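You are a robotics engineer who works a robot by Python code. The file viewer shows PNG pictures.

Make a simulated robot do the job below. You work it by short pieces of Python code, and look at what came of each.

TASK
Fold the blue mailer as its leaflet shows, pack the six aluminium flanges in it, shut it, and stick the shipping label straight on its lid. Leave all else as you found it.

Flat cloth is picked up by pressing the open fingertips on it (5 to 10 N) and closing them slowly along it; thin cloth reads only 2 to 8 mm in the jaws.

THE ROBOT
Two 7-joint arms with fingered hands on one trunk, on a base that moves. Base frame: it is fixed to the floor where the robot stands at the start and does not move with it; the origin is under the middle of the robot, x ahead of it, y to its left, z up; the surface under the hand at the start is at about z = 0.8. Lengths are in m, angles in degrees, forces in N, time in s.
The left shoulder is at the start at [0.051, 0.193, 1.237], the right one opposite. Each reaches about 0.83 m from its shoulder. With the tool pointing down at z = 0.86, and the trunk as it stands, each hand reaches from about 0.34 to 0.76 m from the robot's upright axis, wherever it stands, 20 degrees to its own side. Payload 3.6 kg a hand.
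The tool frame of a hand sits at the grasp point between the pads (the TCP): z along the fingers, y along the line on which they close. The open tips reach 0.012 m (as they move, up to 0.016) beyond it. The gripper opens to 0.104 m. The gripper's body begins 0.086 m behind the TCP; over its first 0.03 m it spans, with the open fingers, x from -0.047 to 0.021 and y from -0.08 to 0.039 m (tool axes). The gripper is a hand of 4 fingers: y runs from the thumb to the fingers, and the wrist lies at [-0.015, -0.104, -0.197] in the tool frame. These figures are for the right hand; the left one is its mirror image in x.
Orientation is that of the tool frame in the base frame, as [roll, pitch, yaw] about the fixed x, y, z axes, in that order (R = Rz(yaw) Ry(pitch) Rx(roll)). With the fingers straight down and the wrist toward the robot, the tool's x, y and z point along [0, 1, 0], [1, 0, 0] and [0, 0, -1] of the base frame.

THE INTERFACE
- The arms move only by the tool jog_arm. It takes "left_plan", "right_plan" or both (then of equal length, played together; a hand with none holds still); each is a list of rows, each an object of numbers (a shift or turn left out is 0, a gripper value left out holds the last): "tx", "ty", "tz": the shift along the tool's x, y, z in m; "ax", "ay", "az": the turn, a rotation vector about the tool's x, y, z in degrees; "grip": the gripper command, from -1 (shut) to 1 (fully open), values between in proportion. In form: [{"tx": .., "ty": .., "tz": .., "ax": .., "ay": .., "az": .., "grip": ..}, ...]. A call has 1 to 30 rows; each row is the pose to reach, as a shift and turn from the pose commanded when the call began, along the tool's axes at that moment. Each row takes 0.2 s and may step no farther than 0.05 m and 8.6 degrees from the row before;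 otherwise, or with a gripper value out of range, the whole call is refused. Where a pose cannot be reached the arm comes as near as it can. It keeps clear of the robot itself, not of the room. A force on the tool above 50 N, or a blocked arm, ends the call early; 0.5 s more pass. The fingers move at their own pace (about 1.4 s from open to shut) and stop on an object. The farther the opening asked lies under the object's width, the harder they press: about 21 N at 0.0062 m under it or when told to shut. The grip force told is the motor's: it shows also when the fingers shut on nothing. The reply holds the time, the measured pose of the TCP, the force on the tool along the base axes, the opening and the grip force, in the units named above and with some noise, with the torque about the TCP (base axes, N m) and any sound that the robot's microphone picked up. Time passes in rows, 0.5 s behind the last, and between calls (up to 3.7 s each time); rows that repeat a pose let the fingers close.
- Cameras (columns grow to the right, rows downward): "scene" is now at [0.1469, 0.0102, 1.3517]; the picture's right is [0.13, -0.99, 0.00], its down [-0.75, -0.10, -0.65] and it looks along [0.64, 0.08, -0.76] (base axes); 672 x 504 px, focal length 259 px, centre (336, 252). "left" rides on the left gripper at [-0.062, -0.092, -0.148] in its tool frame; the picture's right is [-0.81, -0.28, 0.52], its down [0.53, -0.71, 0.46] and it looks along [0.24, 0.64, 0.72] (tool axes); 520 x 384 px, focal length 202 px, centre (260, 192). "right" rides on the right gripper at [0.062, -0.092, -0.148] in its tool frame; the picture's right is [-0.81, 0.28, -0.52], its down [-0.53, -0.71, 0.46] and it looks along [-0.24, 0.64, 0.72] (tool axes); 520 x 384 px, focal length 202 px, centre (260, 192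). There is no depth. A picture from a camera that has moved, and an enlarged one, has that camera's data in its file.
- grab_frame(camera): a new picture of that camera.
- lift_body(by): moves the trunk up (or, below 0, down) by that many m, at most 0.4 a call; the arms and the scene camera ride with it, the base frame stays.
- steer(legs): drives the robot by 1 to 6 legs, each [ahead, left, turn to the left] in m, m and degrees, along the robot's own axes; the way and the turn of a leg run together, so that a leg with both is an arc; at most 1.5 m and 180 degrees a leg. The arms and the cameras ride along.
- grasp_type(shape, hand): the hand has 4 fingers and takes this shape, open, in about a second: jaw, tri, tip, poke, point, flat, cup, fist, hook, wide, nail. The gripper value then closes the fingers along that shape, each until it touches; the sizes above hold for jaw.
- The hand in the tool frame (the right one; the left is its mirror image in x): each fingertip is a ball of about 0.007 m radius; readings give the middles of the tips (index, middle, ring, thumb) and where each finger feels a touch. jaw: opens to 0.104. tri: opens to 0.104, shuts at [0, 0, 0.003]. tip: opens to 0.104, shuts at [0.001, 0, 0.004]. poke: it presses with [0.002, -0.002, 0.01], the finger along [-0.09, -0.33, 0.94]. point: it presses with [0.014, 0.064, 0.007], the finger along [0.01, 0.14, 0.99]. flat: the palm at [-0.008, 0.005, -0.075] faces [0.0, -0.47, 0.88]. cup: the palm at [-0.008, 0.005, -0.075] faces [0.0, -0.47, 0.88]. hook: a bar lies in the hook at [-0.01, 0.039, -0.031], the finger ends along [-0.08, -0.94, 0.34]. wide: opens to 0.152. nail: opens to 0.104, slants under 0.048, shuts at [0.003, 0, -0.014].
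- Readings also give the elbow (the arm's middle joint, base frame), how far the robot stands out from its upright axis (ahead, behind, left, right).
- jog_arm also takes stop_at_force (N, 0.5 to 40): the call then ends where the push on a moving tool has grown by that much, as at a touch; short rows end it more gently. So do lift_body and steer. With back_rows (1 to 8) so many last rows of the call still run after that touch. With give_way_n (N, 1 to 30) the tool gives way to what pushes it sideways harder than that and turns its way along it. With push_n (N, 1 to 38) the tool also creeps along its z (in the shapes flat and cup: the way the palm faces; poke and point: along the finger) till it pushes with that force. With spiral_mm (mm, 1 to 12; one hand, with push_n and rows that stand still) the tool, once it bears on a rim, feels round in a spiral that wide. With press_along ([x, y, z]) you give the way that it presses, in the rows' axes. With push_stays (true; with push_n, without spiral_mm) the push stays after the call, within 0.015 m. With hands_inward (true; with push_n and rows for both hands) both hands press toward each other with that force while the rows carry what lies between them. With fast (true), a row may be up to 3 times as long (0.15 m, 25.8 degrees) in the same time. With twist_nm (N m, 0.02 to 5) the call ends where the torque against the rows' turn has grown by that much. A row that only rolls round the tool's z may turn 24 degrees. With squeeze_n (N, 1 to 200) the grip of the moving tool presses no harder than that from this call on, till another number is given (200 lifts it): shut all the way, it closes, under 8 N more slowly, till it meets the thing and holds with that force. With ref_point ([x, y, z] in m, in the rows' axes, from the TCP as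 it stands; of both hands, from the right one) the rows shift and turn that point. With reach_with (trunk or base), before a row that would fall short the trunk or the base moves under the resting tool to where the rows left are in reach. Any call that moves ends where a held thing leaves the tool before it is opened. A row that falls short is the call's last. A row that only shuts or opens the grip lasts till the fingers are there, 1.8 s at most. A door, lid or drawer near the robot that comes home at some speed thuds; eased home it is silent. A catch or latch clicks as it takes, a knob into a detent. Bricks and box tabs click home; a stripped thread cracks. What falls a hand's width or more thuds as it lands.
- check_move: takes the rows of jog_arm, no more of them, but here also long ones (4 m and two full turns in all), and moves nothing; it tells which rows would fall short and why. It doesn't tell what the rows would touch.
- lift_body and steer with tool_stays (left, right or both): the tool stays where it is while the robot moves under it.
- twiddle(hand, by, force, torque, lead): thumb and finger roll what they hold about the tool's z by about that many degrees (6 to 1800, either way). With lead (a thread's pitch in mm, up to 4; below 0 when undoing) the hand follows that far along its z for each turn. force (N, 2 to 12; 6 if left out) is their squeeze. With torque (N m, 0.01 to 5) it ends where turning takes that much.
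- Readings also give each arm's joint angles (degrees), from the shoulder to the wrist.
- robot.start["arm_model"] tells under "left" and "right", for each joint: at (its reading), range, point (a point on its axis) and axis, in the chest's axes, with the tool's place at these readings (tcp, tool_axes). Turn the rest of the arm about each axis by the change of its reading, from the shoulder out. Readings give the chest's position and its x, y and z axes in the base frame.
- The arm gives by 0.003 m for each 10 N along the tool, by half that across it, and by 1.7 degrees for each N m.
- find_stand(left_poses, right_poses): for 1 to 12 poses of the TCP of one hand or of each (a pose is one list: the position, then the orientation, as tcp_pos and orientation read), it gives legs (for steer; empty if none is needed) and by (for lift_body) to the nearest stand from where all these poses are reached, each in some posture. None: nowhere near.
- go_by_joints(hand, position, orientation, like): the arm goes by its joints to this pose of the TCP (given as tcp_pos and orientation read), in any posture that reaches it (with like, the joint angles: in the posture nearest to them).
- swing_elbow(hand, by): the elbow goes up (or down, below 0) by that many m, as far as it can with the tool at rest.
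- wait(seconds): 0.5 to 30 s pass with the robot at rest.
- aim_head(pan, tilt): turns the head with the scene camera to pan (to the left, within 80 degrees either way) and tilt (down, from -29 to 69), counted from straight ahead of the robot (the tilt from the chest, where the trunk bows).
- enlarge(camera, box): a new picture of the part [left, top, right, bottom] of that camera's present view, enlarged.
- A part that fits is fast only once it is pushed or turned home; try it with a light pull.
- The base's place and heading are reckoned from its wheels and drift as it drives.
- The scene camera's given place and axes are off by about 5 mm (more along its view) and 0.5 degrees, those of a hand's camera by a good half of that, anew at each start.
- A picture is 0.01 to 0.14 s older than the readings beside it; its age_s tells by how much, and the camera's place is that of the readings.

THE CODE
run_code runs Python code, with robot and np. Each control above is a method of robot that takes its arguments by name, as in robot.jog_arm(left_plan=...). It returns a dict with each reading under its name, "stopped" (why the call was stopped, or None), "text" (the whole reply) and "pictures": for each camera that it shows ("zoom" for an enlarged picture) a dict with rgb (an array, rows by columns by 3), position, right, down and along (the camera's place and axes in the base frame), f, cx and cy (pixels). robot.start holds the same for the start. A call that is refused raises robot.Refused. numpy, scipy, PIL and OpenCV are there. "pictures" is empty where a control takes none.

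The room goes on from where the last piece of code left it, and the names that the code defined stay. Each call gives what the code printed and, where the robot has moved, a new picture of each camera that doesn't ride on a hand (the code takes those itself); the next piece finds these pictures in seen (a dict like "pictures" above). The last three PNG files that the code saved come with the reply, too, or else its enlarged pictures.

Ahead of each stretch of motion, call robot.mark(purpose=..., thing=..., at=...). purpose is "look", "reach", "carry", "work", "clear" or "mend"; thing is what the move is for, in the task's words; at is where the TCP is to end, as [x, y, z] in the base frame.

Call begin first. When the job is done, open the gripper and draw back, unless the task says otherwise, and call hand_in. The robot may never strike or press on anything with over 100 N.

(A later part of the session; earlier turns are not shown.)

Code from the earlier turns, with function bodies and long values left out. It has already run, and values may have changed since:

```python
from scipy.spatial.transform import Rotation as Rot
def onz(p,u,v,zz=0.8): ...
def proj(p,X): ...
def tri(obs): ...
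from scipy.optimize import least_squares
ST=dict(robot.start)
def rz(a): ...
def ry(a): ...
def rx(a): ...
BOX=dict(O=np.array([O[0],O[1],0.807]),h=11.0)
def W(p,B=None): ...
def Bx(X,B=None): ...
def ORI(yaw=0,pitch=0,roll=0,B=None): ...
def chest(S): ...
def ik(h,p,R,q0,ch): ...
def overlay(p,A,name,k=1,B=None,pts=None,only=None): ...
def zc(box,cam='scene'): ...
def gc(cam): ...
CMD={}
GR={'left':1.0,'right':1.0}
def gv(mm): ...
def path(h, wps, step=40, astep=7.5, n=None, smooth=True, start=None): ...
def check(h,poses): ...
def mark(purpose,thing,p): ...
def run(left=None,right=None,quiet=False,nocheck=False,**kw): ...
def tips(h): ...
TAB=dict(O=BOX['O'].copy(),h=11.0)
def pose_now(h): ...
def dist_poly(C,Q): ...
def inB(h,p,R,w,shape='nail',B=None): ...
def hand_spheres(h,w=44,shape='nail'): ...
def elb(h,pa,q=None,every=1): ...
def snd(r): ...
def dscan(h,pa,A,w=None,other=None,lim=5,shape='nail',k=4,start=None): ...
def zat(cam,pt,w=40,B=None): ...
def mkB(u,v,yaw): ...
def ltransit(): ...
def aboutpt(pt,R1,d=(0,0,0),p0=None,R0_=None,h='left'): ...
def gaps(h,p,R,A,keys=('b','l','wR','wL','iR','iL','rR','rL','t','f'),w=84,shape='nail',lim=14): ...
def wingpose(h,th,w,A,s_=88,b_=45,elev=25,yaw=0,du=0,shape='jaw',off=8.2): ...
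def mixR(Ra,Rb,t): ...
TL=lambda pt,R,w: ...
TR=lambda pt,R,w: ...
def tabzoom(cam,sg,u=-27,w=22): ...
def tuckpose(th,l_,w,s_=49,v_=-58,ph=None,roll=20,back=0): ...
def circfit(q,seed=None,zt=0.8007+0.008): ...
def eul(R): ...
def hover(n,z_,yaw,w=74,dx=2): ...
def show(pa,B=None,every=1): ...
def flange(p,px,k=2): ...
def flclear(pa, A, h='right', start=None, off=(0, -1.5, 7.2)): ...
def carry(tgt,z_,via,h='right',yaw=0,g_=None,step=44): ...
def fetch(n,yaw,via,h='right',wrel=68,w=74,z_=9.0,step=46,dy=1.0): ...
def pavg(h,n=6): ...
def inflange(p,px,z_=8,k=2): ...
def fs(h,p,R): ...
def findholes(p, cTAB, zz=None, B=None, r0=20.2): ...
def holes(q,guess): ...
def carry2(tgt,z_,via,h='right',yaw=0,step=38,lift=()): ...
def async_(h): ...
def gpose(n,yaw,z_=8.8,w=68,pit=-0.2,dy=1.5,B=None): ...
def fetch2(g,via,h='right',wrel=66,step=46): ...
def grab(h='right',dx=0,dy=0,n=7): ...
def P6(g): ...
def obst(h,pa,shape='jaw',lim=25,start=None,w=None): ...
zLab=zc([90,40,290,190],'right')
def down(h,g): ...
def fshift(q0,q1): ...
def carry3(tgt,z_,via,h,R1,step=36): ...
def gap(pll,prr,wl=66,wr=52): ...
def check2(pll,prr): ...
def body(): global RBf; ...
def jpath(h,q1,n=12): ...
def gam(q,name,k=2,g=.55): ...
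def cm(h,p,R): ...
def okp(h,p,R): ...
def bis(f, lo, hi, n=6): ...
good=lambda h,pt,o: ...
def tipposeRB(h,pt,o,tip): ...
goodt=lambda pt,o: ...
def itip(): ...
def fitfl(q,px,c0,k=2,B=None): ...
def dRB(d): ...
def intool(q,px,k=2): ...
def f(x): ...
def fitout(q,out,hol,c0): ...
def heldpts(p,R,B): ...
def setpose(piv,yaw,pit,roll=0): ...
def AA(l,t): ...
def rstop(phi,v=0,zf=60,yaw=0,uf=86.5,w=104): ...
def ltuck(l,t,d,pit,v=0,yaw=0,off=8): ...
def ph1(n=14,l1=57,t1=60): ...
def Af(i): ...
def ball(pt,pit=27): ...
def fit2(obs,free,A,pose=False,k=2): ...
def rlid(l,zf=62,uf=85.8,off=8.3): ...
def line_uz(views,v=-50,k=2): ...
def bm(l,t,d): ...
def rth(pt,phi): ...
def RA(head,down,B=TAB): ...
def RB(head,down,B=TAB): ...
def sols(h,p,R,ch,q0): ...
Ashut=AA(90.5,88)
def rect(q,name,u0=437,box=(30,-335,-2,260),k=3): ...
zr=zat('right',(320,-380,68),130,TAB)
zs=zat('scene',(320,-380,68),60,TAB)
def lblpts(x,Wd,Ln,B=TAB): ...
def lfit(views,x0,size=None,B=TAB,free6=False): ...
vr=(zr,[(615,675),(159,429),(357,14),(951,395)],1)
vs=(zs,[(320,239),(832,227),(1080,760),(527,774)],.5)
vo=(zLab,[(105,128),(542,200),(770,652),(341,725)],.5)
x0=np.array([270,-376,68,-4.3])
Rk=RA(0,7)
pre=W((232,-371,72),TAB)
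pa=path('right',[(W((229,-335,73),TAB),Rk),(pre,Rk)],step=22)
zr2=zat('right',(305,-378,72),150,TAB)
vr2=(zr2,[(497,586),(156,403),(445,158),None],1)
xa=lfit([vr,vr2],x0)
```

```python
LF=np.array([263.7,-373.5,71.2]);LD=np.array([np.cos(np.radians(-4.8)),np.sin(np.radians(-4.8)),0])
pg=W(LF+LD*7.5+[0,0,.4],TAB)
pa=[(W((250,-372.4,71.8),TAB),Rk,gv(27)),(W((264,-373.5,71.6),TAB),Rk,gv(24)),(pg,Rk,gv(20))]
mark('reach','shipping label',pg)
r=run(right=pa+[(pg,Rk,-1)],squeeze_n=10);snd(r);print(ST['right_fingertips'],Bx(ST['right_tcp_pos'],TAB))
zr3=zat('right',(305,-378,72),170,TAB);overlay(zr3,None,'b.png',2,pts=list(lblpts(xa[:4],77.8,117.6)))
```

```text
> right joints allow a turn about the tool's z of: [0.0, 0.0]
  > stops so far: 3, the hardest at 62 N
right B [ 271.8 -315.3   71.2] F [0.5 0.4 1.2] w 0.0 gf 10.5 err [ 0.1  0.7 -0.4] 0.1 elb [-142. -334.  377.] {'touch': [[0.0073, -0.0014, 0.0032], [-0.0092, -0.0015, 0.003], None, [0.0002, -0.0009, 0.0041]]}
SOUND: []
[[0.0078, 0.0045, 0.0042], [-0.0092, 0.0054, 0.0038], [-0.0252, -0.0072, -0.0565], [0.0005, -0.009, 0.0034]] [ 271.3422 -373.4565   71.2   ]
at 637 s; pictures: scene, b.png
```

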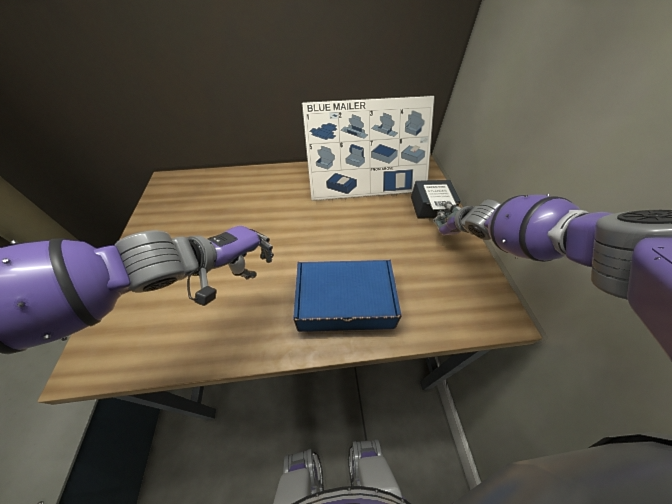

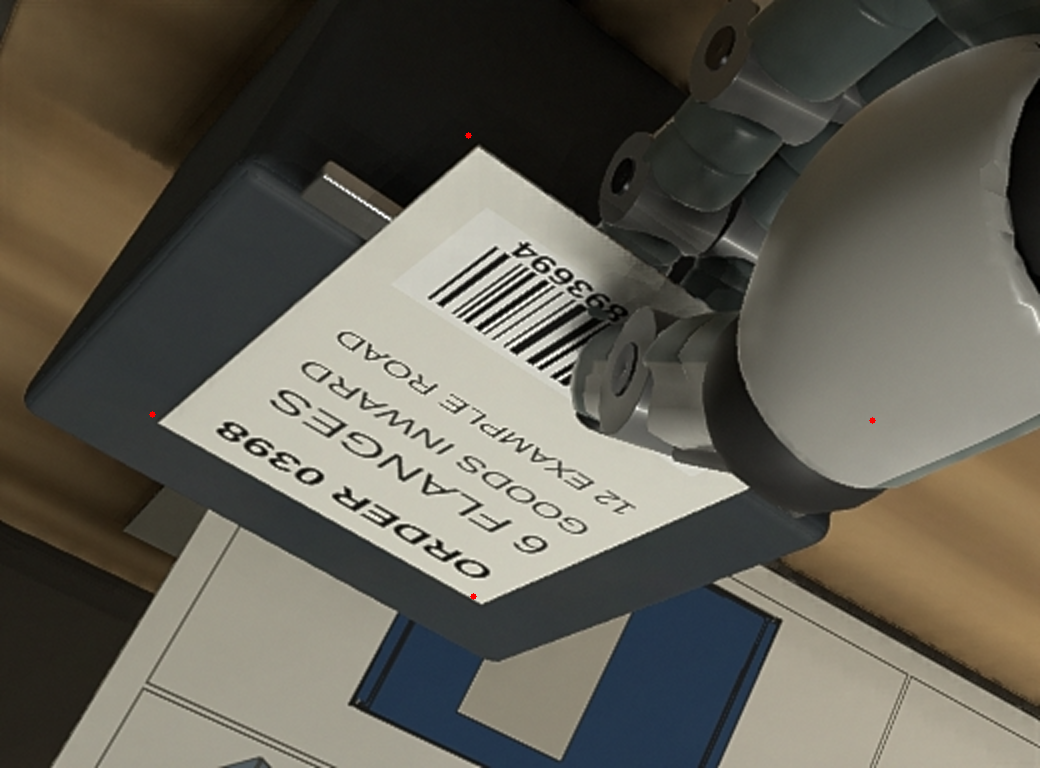

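```python
print(ST['right_joint angles'],ST['stands out'])
p,R=CMD['right'];b=Bx(p,TAB)
pa=[(W(b+d,TAB),RA(0,dn),-1) for d,dn in [((-2,0,5),6),((-7,1,12),5),((-15,2,21),5),((-26,4,32),5),((-40,7,42),5)]]
c=check('right',pa);print(c)
if c.startswith('every'):
    mark('carry','shipping label',pa[-1][0])
    r=run(right=pa,stop_at_force=7,nocheck=True);snd(r);print(ST['right_fingertips'],ST['right_joint angles'],ST['stands out'])
    zr4=zc([120,170,310,310],'right');gam(zr4,'b.png',2,.9)
    zs=zat('scene',(310,-370,85),70,TAB);gam(zs,'a.png',2,.9)
    zl=zat('left',(310,-370,85),70,TAB);gam(zl,'c.png',2,.9)
```

```text
[67.1, 45.7, -98.3, 50.7, 54.8, -7.9, -138.2] [0.639, 0.26, 0.51, 0.498]
every row is in reach
  > right joints allow a turn about the tool's z of: [10.0, -130.0]
  > stops so far: 3, the hardest at 62 N
right B [ 231.  -313.1  112.6] F [-0.   0.9  0. ] w 0.0 gf 9.9 err [-0.2 -0.6 -1. ] 0.3 elb [-193. -386.  381.] {'touch': [[0.0083, -0.0002, 0.0028], [-0.0086, -0.001, 0.0035], None, [0.0, -0.0007, 0.0028]]}
SOUND: []
[[0.0093, 0.005, 0.0043], [-0.01, 0.0032, 0.0031], [-0.0247, -0.0045, -0.0659], [-0.0005, -0.0069, 0.002]] [55.6, 58.4, -76.9, 74.8, 30.2, -20.1, -125.2] [0.598, 0.26, 0.51, 0.523]
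at 640 s; pictures: scene, b.png, a.png, c.png
```

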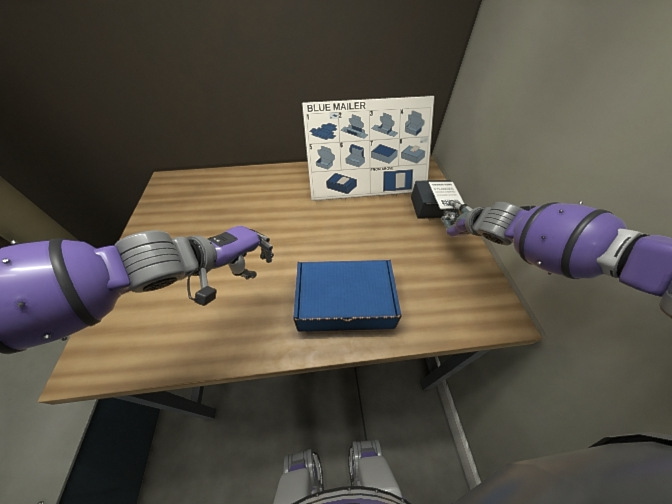

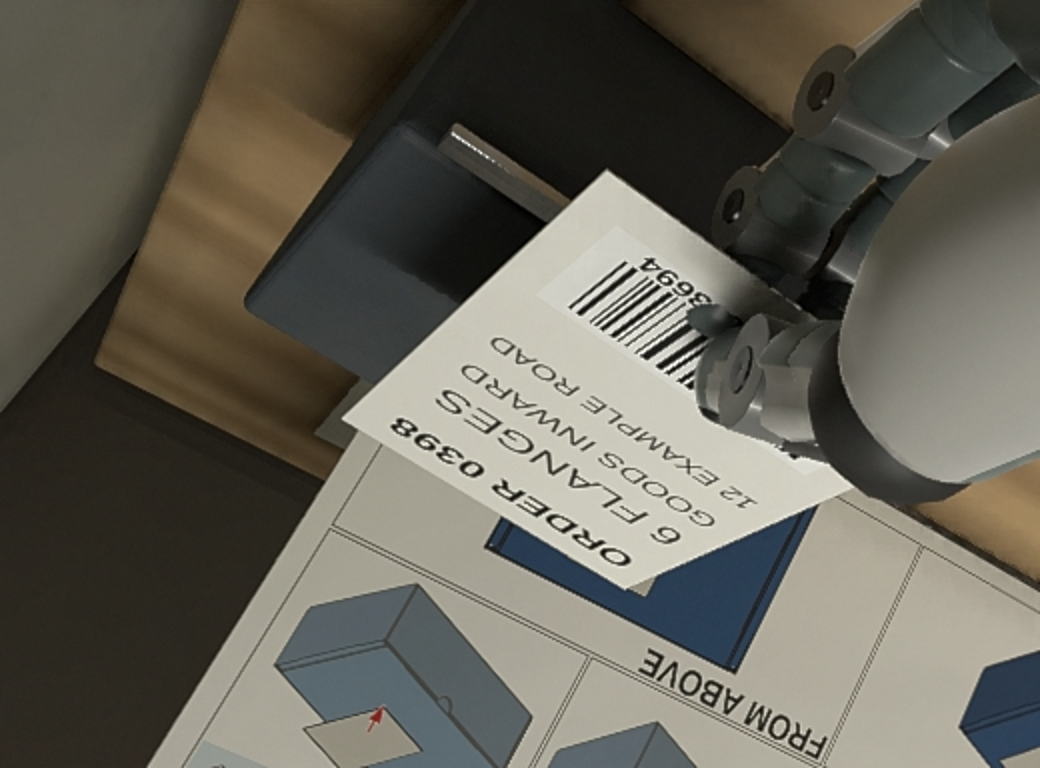

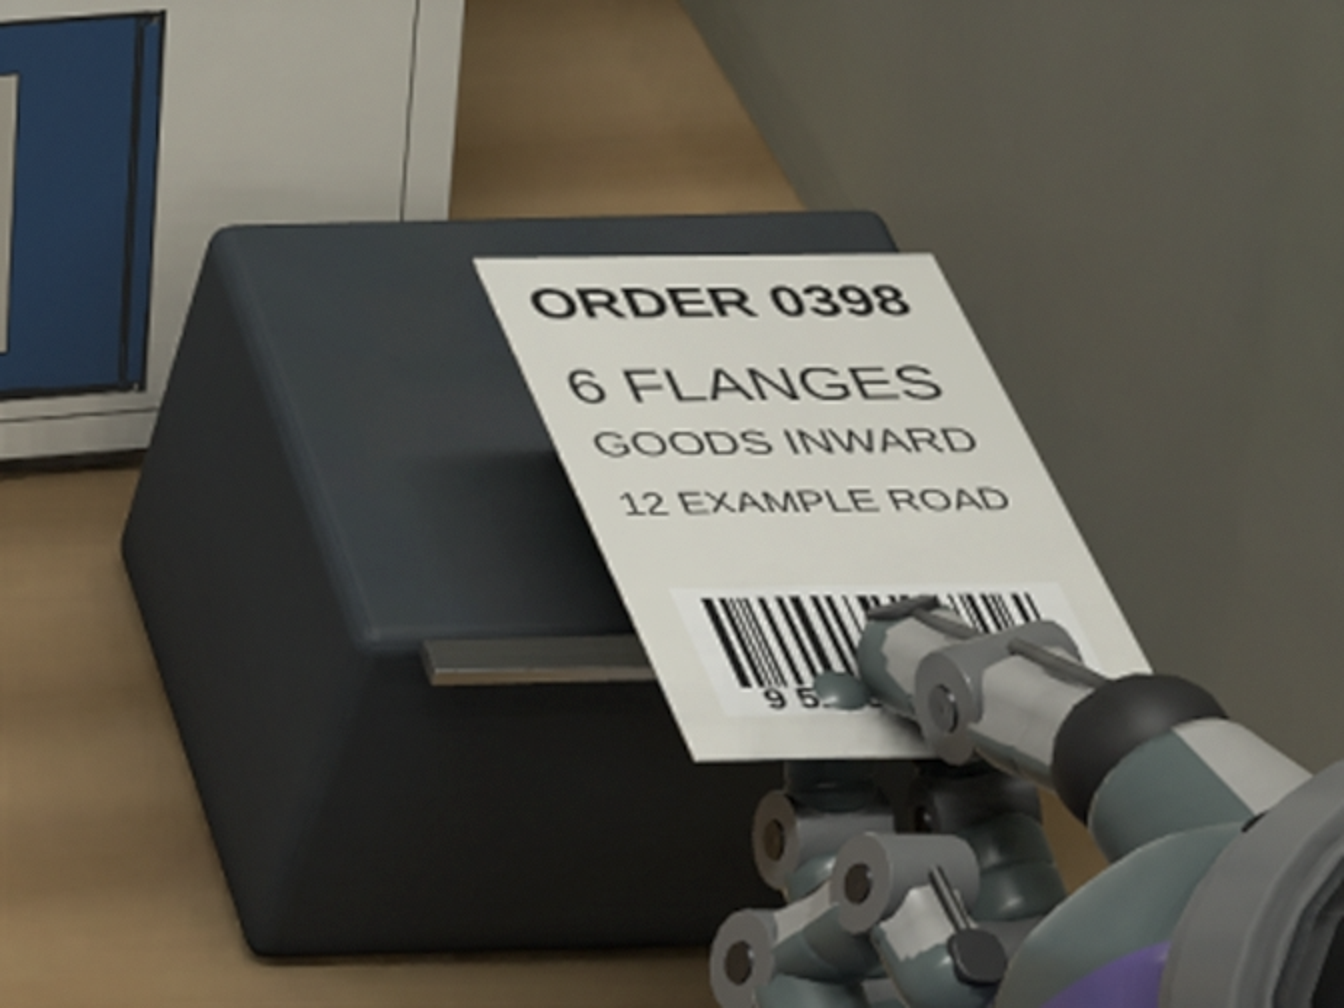

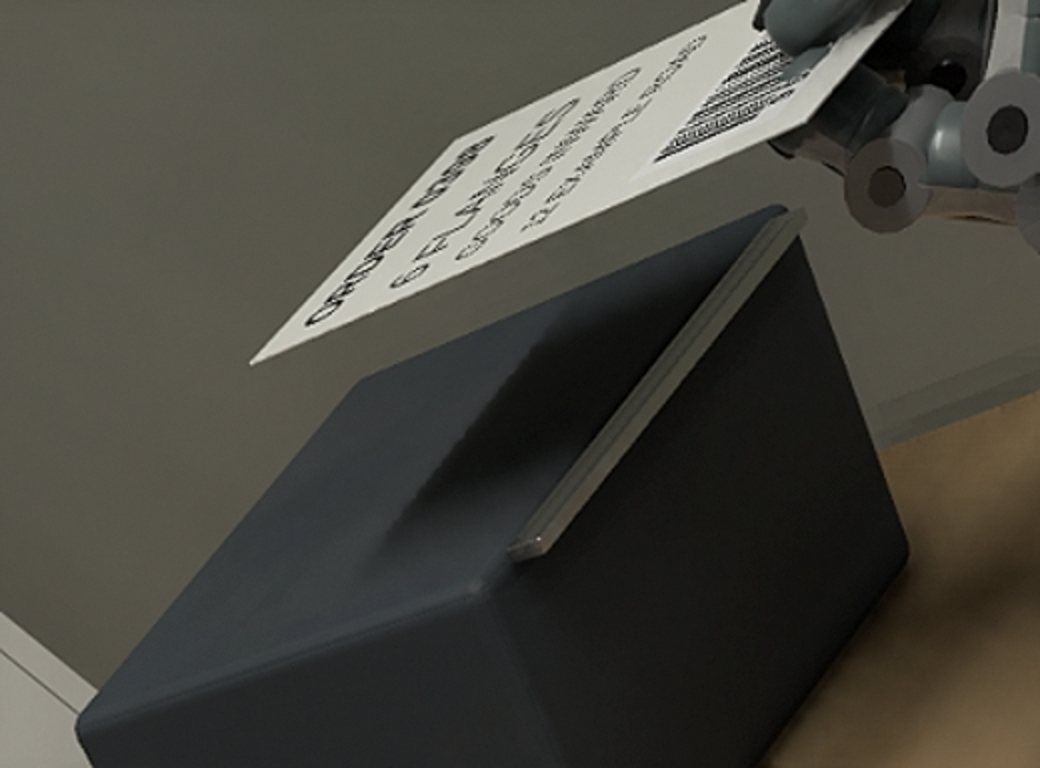

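```python
async_('right');pT,RT=pose_now('right')
v4=(zr4,[(625,589),(342,419),(607,170),None],1);vs4=(zs,[(473,258),(933,254),None,(695,761)],.3);vl4=(zl,[(250,363),(458,138),None,(808,122)],.5)
x6=lfit([v4,vs4,vl4],np.array([222,-365,113,-5,0,0.]),size=(77.6,117.2),free6=True)
x6r=lfit([v4],x6,size=(77.6,117.2),free6=True)
for x in (x6,x6r): print(((lblpts(x,77.6,117.2)-pT)@RT*1000).round(1))
zb=zat('scene',(0,0,70),130);overlay(zb,Ashut,'a.png',2,only=['l','sR','sL','f'])
zlb=zat('left',(0,0,70),330);overlay(zlb,Ashut,'b.png',2,only=['l','sR','sL','f'])
```

```text
[ 215.9 -366.6  116.5   -3.3    0.1    2. ] res [ 0.3  0.6 -1.1 -0.3  0.4  0.  -0.3 -0.   0.2 -0.1 -0.1  0.2 -0.1  1.1  0.2  0.5  0.6 -0.5]
[ 221.6 -365.8  111.8   -3.    -0.9    2.2] res [ 0.  0. -0.  0. -0.  0.]
[[-33.3 -15.  103. ]
 [ 44.1 -11.6  98.6]
 [ 37.1  -1.5 -17.9]
 [-40.3  -4.8 -13.5]]
[[-34.9 -12.8 108.7]
 [ 42.5  -9.3 104.8]
 [ 36.2   2.8 -11.6]
 [-41.2  -0.8  -7.7]]
Traceback (most recent call last):
  File "code383", line 7, in <module>
    zlb=zat('left',(0,0,70),330);overlay(zlb,Ashut,'b.png',2,only=['l','sR','sL','f'])
  File "code180", line 4, in zat
    return zc([float(c[0]-w/2),float(c[1]-h_/2),float(c[0]+w/2),float(c[1]+h_/2)],cam)
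  File "code12", line 44, in zc
    return cor(robot.enlarge(camera=cam,box=[float(x) for x in box])['pictures']['zoom'],cam)
               ~~~~~~~~~~~~~^^^^^^^^^^^^^^^^^^^^^^^^^^^^^^^^^^^^^^^^
Refused: 556.0199108806495 is not a number from 0 to 520
at 640 s; pictures: a.png
```

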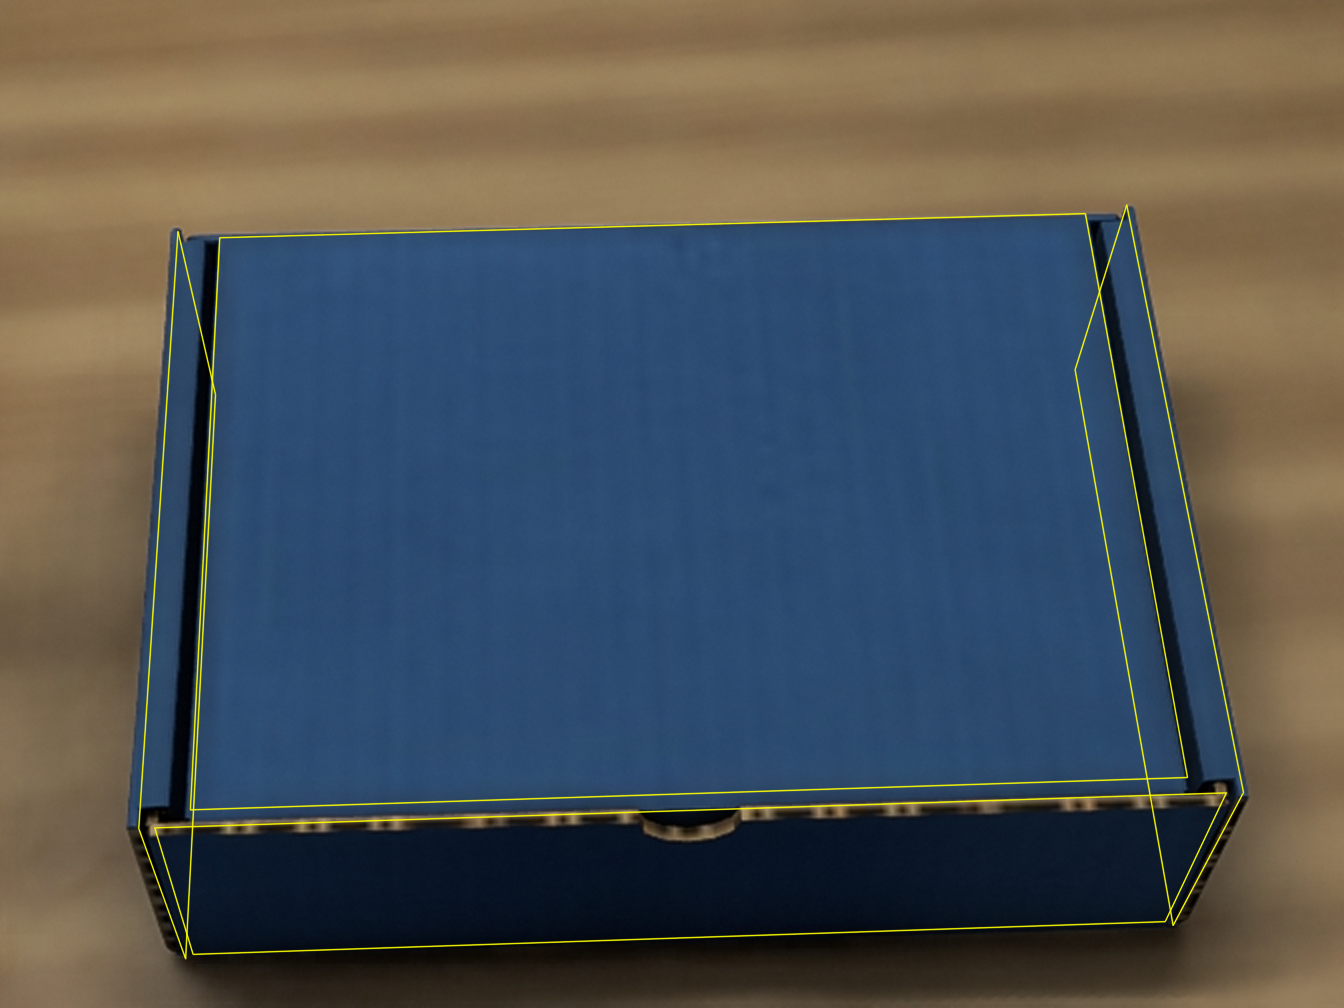

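```python
N,C,Rr=hand_spheres('right',0,'jaw')
for n,c_,r_ in zip(N,C,Rr):
    if n[0] in 'imr' or n=='palm': print(n,c_.round(),r_,end=' | ')
zl2=zat('left',(200,-366,100),62,TAB)
P=[pT+RT@np.array(c_)/1000 for n,c_ in zip(N,C) if n.startswith(('mid','ring'))]
overlay(zl2,None,'a.png',2,pts=P)
zs2=zat('scene',(200,-366,100),50,TAB);overlay(zs2,None,'b.png',2,pts=P)
```

```text
ipad [6. 7. 4.] 6.8 | idist [  6.  12. -12.] 7.5 | imid [  7.  25. -35.] 7.5 | imid [  7.  22. -30.] 7.5 | imid [  6.  20. -25.] 7.5 | imid [  6.  17. -21.] 7.5 | imid [  6.  14. -16.] 7.5 | imid [  6.  12. -12.] 7.5 | iprox [  8.  32. -79.] 8.5 | iprox [  8.  31. -73.] 8.5 | iprox [  8.  30. -66.] 8.5 | iprox [  7.  29. -60.] 8.5 | iprox [  7.  28. -54.] 8.5 | iprox [  7.  27. -47.] 8.5 | iprox [  7.  26. -41.] 8.5 | iprox [  7.  25. -35.] 8.5 | mid [-10.  28. -78.] 8.5 | mid [-10.  28. -72.] 8.5 | mid [-10.  28. -65.] 8.5 | mid [-10.  29. -59.] 8.5 | mid [-10.  29. -52.] 8.5 | mid [-10.  29. -46.] 8.5 | mid [-11.  29. -39.] 8.5 | mid [-11.  29. -33.] 8.5 | mid [-11.  29. -33.] 7.5 | mid [-11.  26. -29.] 7.5 | mid [-11.  22. -25.] 7.5 | mid [-11.  19. -21.] 7.5 | mid [-11.  16. -17.] 7.5 | mid [-11.  12. -13.] 7.5 | midpad [-11.   7.   3.] 7.0 | ring [-27.  28. -82.] 8.5 | ring [-27.  28. -75.] 8.5 | ring [-27.  29. -69.] 8.5 | ring [-27.  29. -62.] 8.5 | ring [-27.  29. -56.] 8.5 | ring [-27.  29. -49.] 8.5 | ring [-28.  30. -43.] 8.5 | ring [-28.  30. -37.] 8.5 | ring [-28.  30. -37.] 7.5 | ring [-28.  26. -33.] 7.5 | ring [-28.  23. -29.] 7.5 | ring [-28.  19. -25.] 7.5 | ring [-28.  16. -21.] 7.5 | ring [-28.  12. -17.] 7.5 | ringpad [-28.   7.  -1.] 7.0 | palm [  7.  17. -86.] 15.0 | palm [  6.   7. -92.] 15.0 | palm [  6.  -4. -98.] 15.0 | palm [   5.  -14. -104.] 15.0 | palm [   4.  -24.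 -110.] 15.0 | palm [   3.  -35. -116.] 15.0 | palm [   3.  -45. -122.] 15.0 | palm [-10.  17. -86.] 15.0 | palm [-10.   7. -92.] 15.0 | palm [-10.  -4. -98.] 15.0 | palm [ -10.  -14. -104.] 15.0 | palm [ -11.  -24. -110.] 15.0 | palm [ -11.  -35. -116.] 15.0 | palm [ -11.  -45. -122.] 15.0 | palm [-28.  17. -86.] 15.0 | palm [-28.   7. -92.] 15.0 | palm [-27.  -4. -98.] 15.0 | palm [ -27.  -14. -104.] 15.0 | palm [ -26.  -24. -110.] 15.0 | palm [ -26.  -35. -116.] 15.0 | palm [ -25.  -45. -122.] 15.0 |
at 640 s; pictures: a.png, b.png
```

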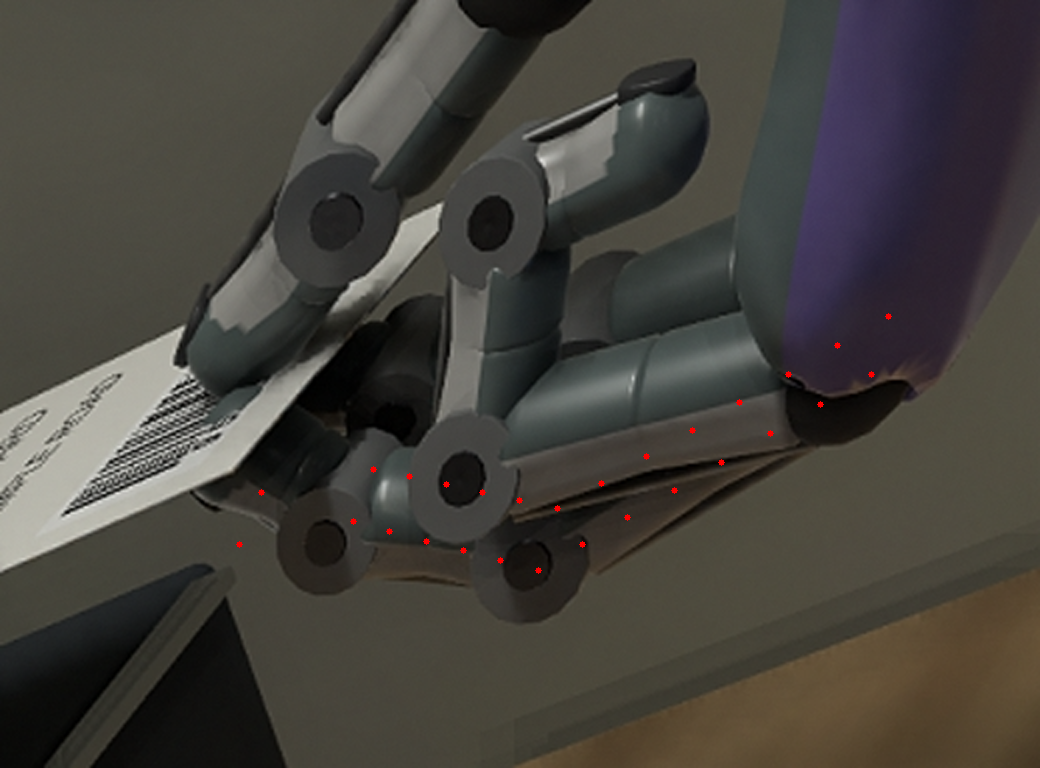

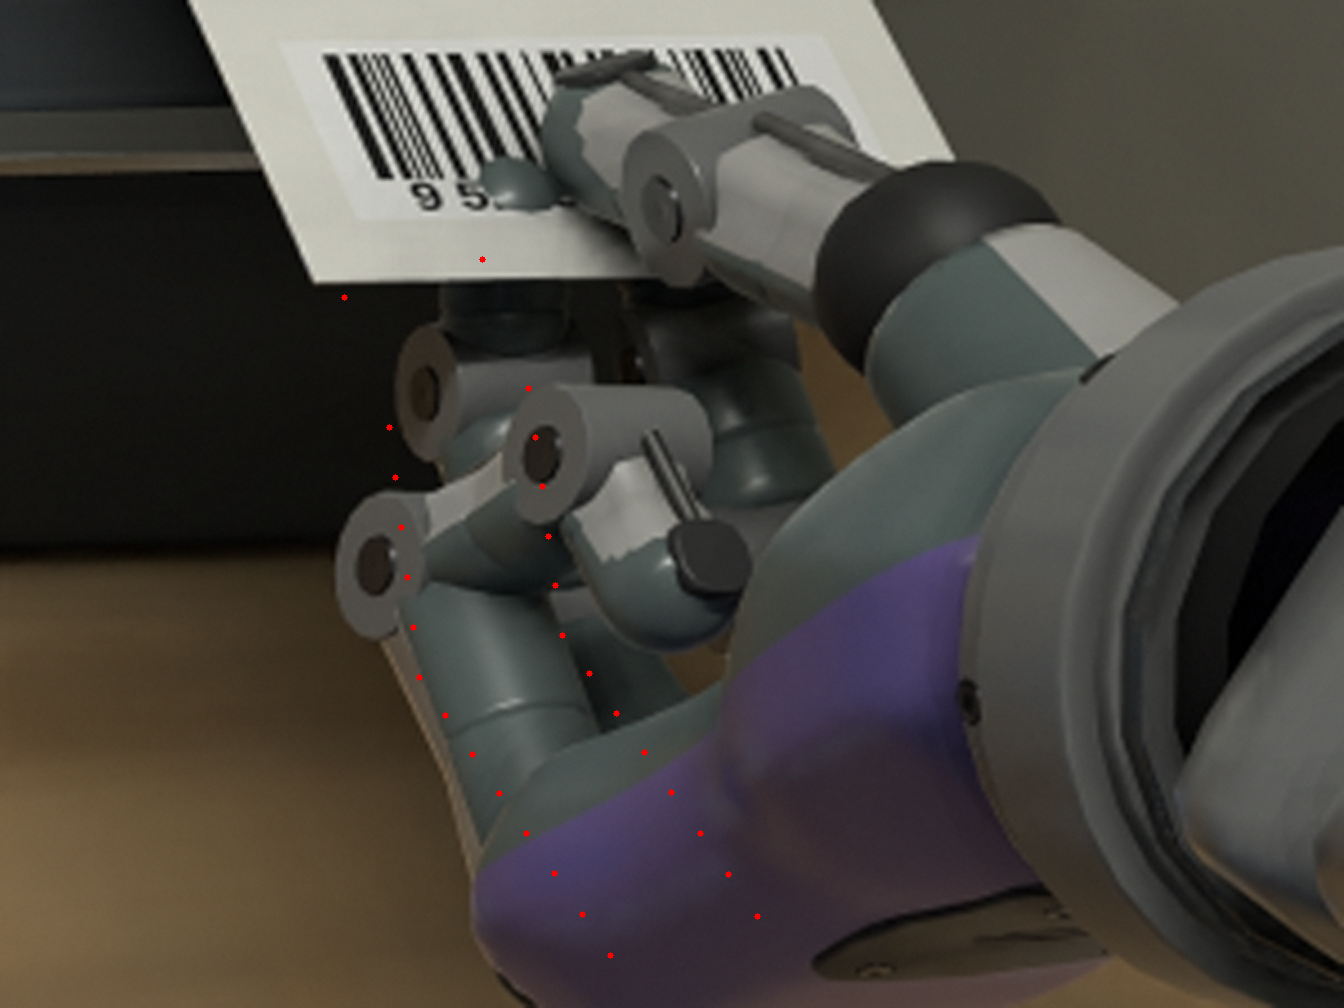

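```python
def lab_in_tool(x,pT,RT,B=TAB):
    Rl=rz(B['h'])@rz(x[3])@ry(x[4])@rx(x[5]);return RT.T@(W(x[:3],B)-pT),RT.T@Rl
xm=x6r*.65+x6*.35;xm[3:]=x6r[3:]*.65+x6*.35 if False else x6r[3:]*.65+x6[3:]*.35
oL,RL=lab_in_tool(xm,pT,RT);print(oL*1000,Rot.from_matrix(RL).as_matrix().round(3))
LN,WD=117.2,77.6
def rplace(tilt,up=0,far=(58.6,-19,75.2)):
    Rl=rz(BOX['h'])@ry(tilt);R=Rl@RL.T;front=W(np.array(far)+[0,0,up])-Rl[:,0]*LN/1000
    return (front-R@oL,R,-1)
for t_ in (17,19,21):
    p,R,_=rplace(t_);pts={n:Bx(p+R@np.array(c_)/1000).round(1) for n,c_ in [('tip',(-9,5,4)),('dip',(-9,22,-8)),('pip',(-9,37,-33))]}
    print(t_,Bx(p).round(1),pts,okp('right',p,R))
hv=rplace(19,13)
p0,R0_=CMD['right']
prr=path('right',[(W((216,-280,126),TAB),mixR(R0_,hv[1],.12)),(W((150,-160,136),TAB),mixR(R0_,hv[1],.4)),(W((45,-72,138),TAB),mixR(R0_,hv[1],.8)),hv],step=32)
prr=[(p0+(prr[0][0]-p0)*.4,mixR(R0_,prr[0][1],.4),-1)]+prr
Lh=(W((50,18,128)),ORI(-35,2),-1)
pll=[(CMD['left'][0],CMD['left'][1],GR['left'])]*7+path('left',[Lh],n=len(prr)-7)
show(prr,every=2);dscan('right',prr,Ashut,0,lim=25,shape='jaw');obst('right',prr,w=1);gap(pll,prr,10,0);print(check2(pll,prr)[:200])
m=[];low=[]
for i,(p,R,g_) in enumerate(prr):
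    Q=Bx(np.array([p+R@(oL+RL@np.array(c_)/1000) for c_ in [(LN,WD/2,0),(LN,-WD/2,0),(0,-WD/2,0),(0,WD/2,0)]]))
    N,C,Rr=inB('left',*pll[i][:2],20,'jaw');m.append(int((dist_poly(C,Q)-Rr).min()));low.append(int(Q[:,2].min()))
print(m,low);q=elb('right',prr,every=3)
```

```text
[ -2.1965  -0.4461 -11.775 ] [[ 0.056 -0.998  0.04 ]
 [-0.097 -0.045 -0.994]
 [ 0.994  0.052 -0.099]]
17 [-42.7 -20.6 104.6] {'tip': array([-41.5, -11.6,  98.2]), 'dip': array([-59.1, -13. ,  87.2]), 'pip': array([-87.8, -15. ,  83. ])} OK
19 [-41.6 -20.6 108.1] {'tip': array([-40.6, -11.6, 101.7]), 'dip': array([-58.6, -13. ,  91.3]), 'pip': array([-87.5, -15. ,  88.1])} OK
21 [-40.4 -20.6 111.6] {'tip': array([-39.6, -11.6, 105.1]), 'dip': array([-57.9, -13. ,  95.3]), 'pip': array([-86.9, -15. ,  93.2])} OK
0 [ 229. -301.  114.] z [ 0.99  0.09 -0.09] y [-0.09 -0.01 -1.  ] w 0
2 [ 218. -253.  122.] z [ 0.99  0.09 -0.12] y [-0.12 -0.01 -0.99] w 0
4 [ 195. -198.  129.] z [ 0.98  0.08 -0.15] y [-0.15 -0.02 -0.99] w 0
6 [ 161. -145.  134.] z [ 0.98  0.08 -0.19] y [-0.19 -0.02 -0.98] w 0
8 [ 120. -101.  136.] z [ 0.97  0.07 -0.24] y [-0.24 -0.03 -0.97] w 0
10 [ 71. -60. 138.] z [ 0.95  0.07 -0.3 ] y [-0.3  -0.03 -0.95] w 0
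12 [ 17. -33. 138.] z [ 0.93  0.06 -0.36] y [-0.36 -0.04 -0.93] w 0
14 [-42. -21. 121.] z [ 0.91  0.05 -0.42] y [-0.42 -0.04 -0.91] w 0
right 15 rows {'cam/ROOM': (22, -0.75)}
right obst {}
gap [415, 397, 367, 339, 312, 286, 262, 221, 182, 145, 101, 62, 37, 27, 36]
every row is in reach
left fingertips at the last pose, as now bent (base frame): [[0.578, 0.16, 0.927], [0.586, 0.175, 0.927], [0.567, 0.204, 0.986], [0.543, 0.189, 0.927]]
right fingertips at the la
[464, 446, 415, 385, 355, 324, 293, 242, 192, 143, 99, 63, 32, 11, 20] [114, 117, 120, 122, 123, 124, 124, 123, 121, 119, 116, 114, 111, 101, 88]
[-200. -405.  380.] [  44. -341.  237.] 0.0 [  56.   58.  -77.   77.   28.  -22. -123.]
[-192. -398.  376.] [  34. -263.  256.] 0.0 [  56.   56.  -77.   90.   21.  -38. -114.]
[-181. -383.  363.] [   2. -178.  275.] 0.0 [  56.   52.  -77.  104.   18.  -55. -108.]
[-171. -361.  343.] [ -45. -105.  291.] 0.0 [  54.   46.  -79.  115.   17.  -72. -103.]
[-168. -333.  316.] [-105.  -51.  306.] 0.0 [ 51.  40. -80. 125.  16. -89. -98.]
at 640 s; pictures: scene
```

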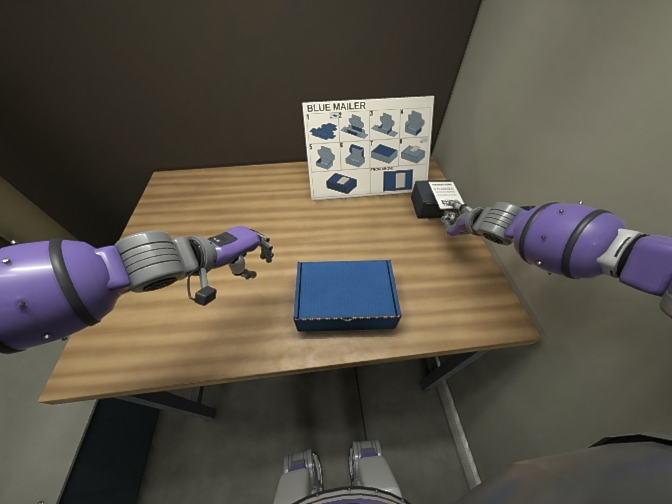

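```python
fin=rplace(20,0);hv=rplace(20,13)
for yaw in (-35,-55,-70,-90):
    for pit in (0,12):
        R=ORI(yaw,pit);p=W((48,-19,88))
        q,e,P=ik('left',p,R,np.array(ST['left_joint angles'],float),chest(ST))
        print(yaw,pit,check2([(p,R,-1)],[fin])[:90].split('\n')[0],q.round(),Bx(P[3],TAB).round(),end=' ');gap([(p,R,-1)],[fin],0,0)
print(ST['left_joint angles'])
```

```text
-35 0 every row is in reach [ 66.  16. -89.  90.  33. -54.  45.] [-93. 287. 338.] gap [17]
-35 12 every row is in reach [ 61.  21. -89.  96.  14. -46.  55.] [-114.  314.  319.] gap [-8]
-55 0 every row is in reach [ 68.  17. -89.  85.  53. -44.  13.] [-88. 293. 348.] gap [32]
-55 12 every row is in reach [ 64.  23. -89.  89.  44. -30.  18.] [-106.  324.  335.] gap [29]
-70 0 every row is in reach [ 69.  15. -88.  78.  72. -43. -16.] [-84. 287. 353.] gap [58]
-70 12 every row is in reach [ 66.  21. -88.  81.  80. -29. -26.] [-100.  316.  341.] gap [59]
-90 0 every row is in reach [ 71.  11. -86.  67.  94. -51. -51.] [-77. 263. 359.] gap [63]
-90 12 every row is in reach [ 67.  15. -85.  66. 109. -45. -67.] [-88. 284. 346.] gap [62]
[66.7, 58.9, -87.8, 116.5, 34.1, -31.4, 39.1]
at 640 s; pictures: scene
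```

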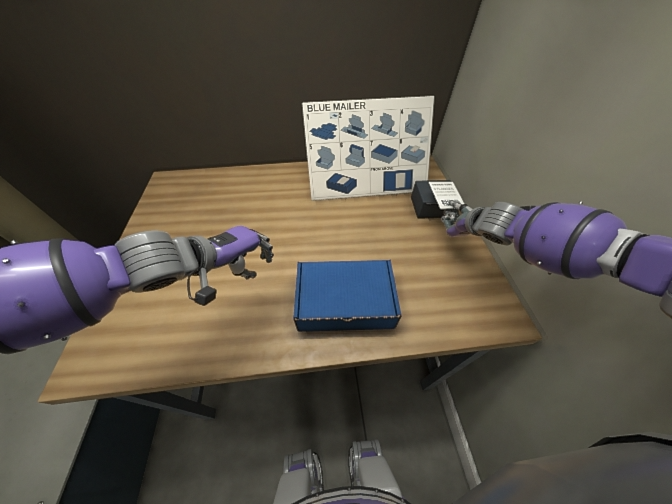

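```python
prr=path('right',[(W((216,-280,126),TAB),mixR(R0_,hv[1],.12)),(W((150,-160,136),TAB),mixR(R0_,hv[1],.4)),(W((45,-72,138),TAB),mixR(R0_,hv[1],.8)),hv],step=32)
prr=[(p0+(prr[0][0]-p0)*.4,mixR(R0_,prr[0][1],.4),-1)]+prr
prr=prr[:-1]+[(prr[-2][0]*.35+prr[-1][0]*.65+[0,0,.002],mixR(prr[-2][1],prr[-1][1],.65),-1),prr[-1]]
Lh=(W((54,-15,120)),ORI(-90,4),gv(40))
pll=[(CMD['left'][0],CMD['left'][1],GR['left'])]*8+path('left',[(W((42,90,150)),mixR(CMD['left'][1],Lh[1],.6),gv(36)),Lh],n=len(prr)-8+3)
g0=gap(pll,prr,40,0);c=check2(pll,prr);print(c[:60])
m=[]
for i in range(len(pll)):
    p,R,g_=prr[min(i,len(prr)-1)]
    Q=Bx(np.array([p+R@(oL+RL@np.array(c_)/1000) for c_ in [(LN,WD/2,0),(LN,-WD/2,0),(0,-WD/2,0),(0,WD/2,0)]]))
    N,C,Rr=inB('left',*pll[i][:2],40,'jaw');m.append(int((dist_poly(C,Q)-Rr).min()))
print(m)
if c.startswith('every') and min(m)>=8 and g0>30:
    mark('carry','shipping label',hv[0])
    r=run(left=pll,right=prr,nocheck=True,squeeze_n=8);snd(r);print(ST['right_fingertips'],ST['right_joint angles'],ST['stands out'])
    def labQ():
        p,R=pose_now('right');return [p+R@(oL+RL@np.array(c_)/1000) for c_ in [(LN,WD/2,0),(LN,-WD/2,0),(0,-WD/2,0),(0,WD/2,0)]]
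    pr=gc('right');overlay(pr,Ashut,'c.png',2,only=['l','sR','sL','f'],pts=labQ())
    zb=zat('scene',(0,0,80),130);overlay(zb,Ashut,'a.png',2,only=['l','sR','sL','f'],pts=labQ())
    pl=gc('left');overlay(pl,Ashut,'b.png',2,only=['l','sR','sL','f'],pts=labQ())
```

```text
gap [407, 390, 361, 334, 308, 284, 261, 239, 207, 177, 149, 115, 92, 85, 87, 85, 74, 68, 71]
every row is in reach
left fingertips at the last pose, as n
[459, 440, 410, 380, 350, 319, 288, 259, 220, 179, 141, 108, 81, 60, 50, 44, 35, 26, 16]
  > left joints allow a turn about the tool's z of: [50.0, -10.0]
  > right joints allow a turn about the tool's z of: [140.0, -80.0]
  > stops so far: 3, the hardest at 62 N
left B [ 53.5 -14.3 117. ] F [-0.1  0.2 -0.3] w 0.0387 gf 0.0 err [-0.5  0.7 -3. ] 0.2 elb [-117.  306.  398.] {}
right B [-39.8 -19.2 124.5] F [-1.6  0.9 -0.1] w 0.0 gf 8.2 err [1.2 1.4 1.7] 0.5 elb [-190. -300.  287.] {'touch': [[0.0096, 0.0015, 0.0031], [-0.0083, -0.001, 0.0025], None, [0.0003, -0.0006, 0.003]]}
SOUND: []
[[0.0084, 0.006, 0.004], [-0.0088, 0.0036, 0.0021], [-0.0255, -0.0044, -0.066], [-0.0005, -0.0069, 0.002]] [43.5, 36.6, -79.2, 129.6, 13.3, -96.0, -96.4] [0.52, 0.26, 0.31, 0.421]
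at 644 s; pictures: scene, c.png, a.png, b.png
```

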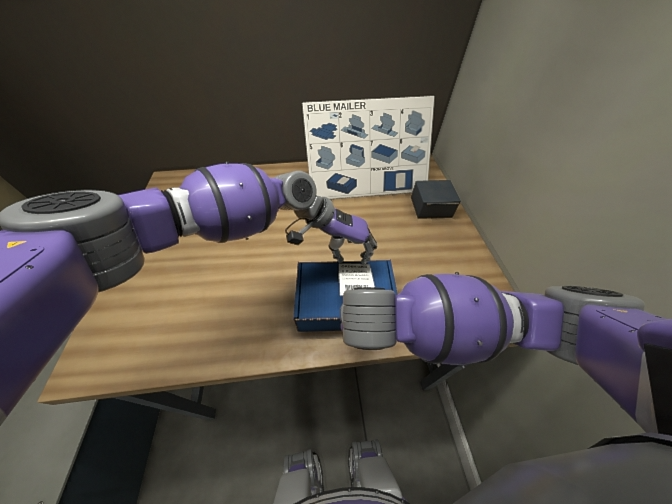

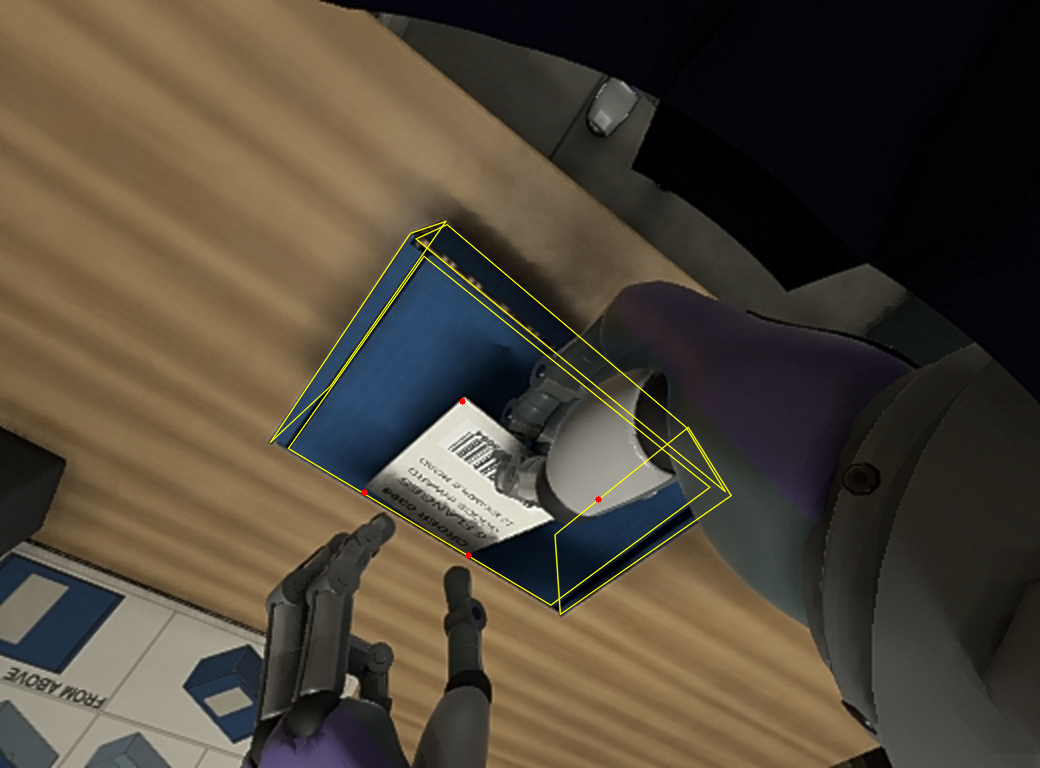

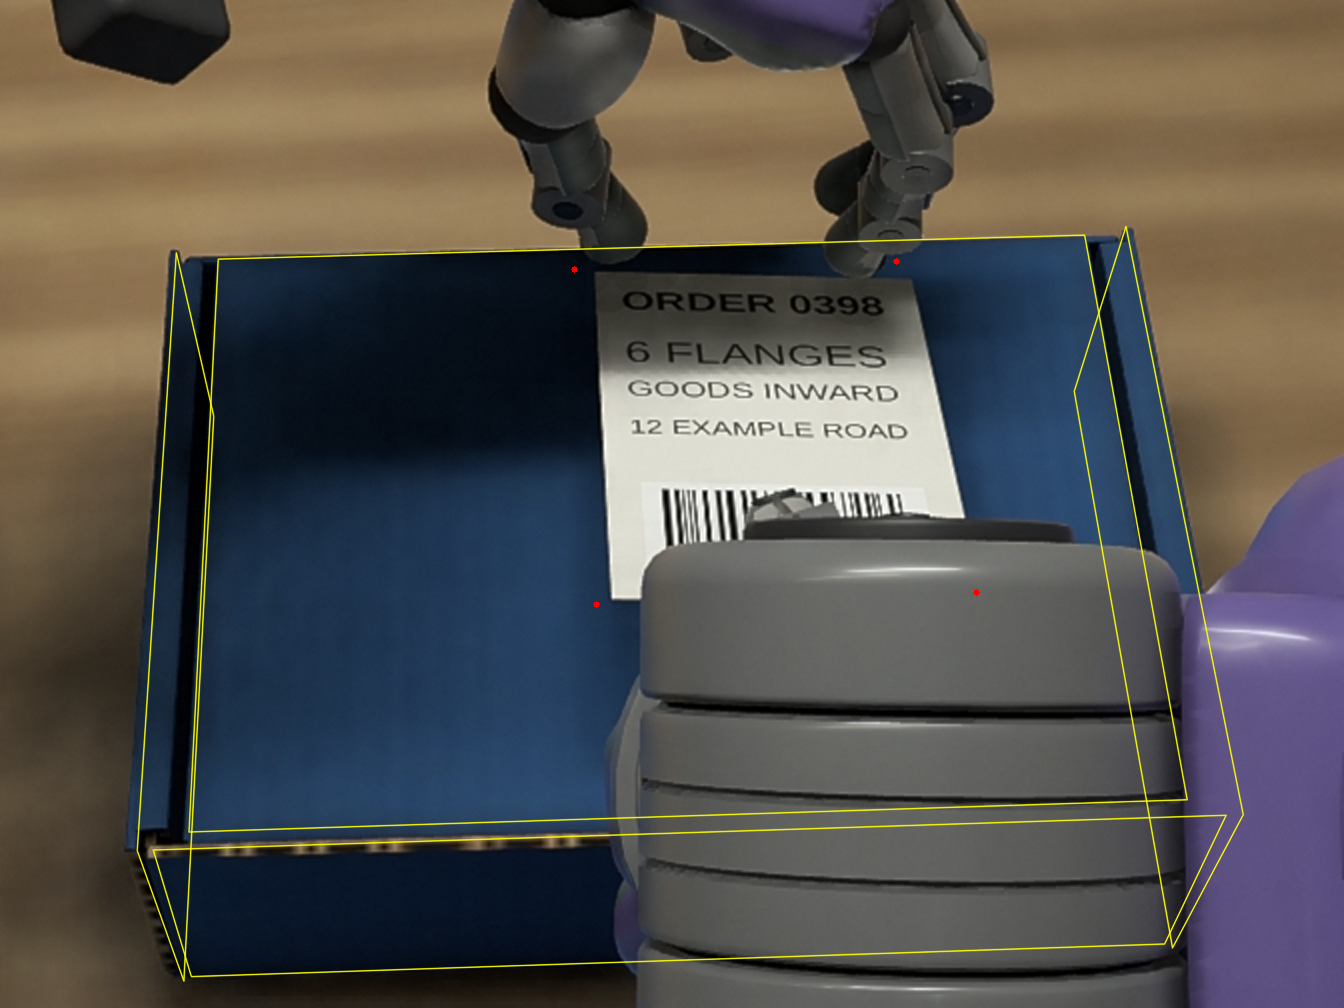

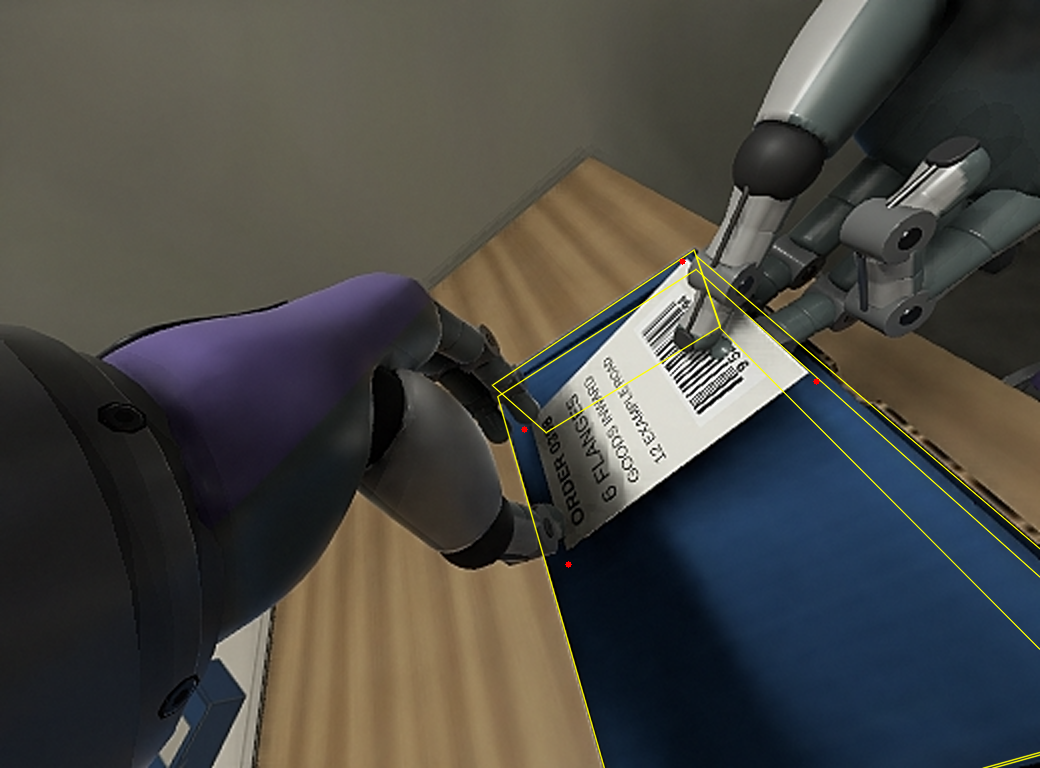

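```python
zr5=zc([125,100,385,292],'right');gam(zr5,'c.png',2,.7)
zl5=zc([235,115,465,285],'left');gam(zl5,'b.png',2,.7)
zs5=zat('scene',(0,0,75),116);gam(zs5,'a.png',2,.7)
```

```text
at 644 s; pictures: c.png, b.png, a.png
```

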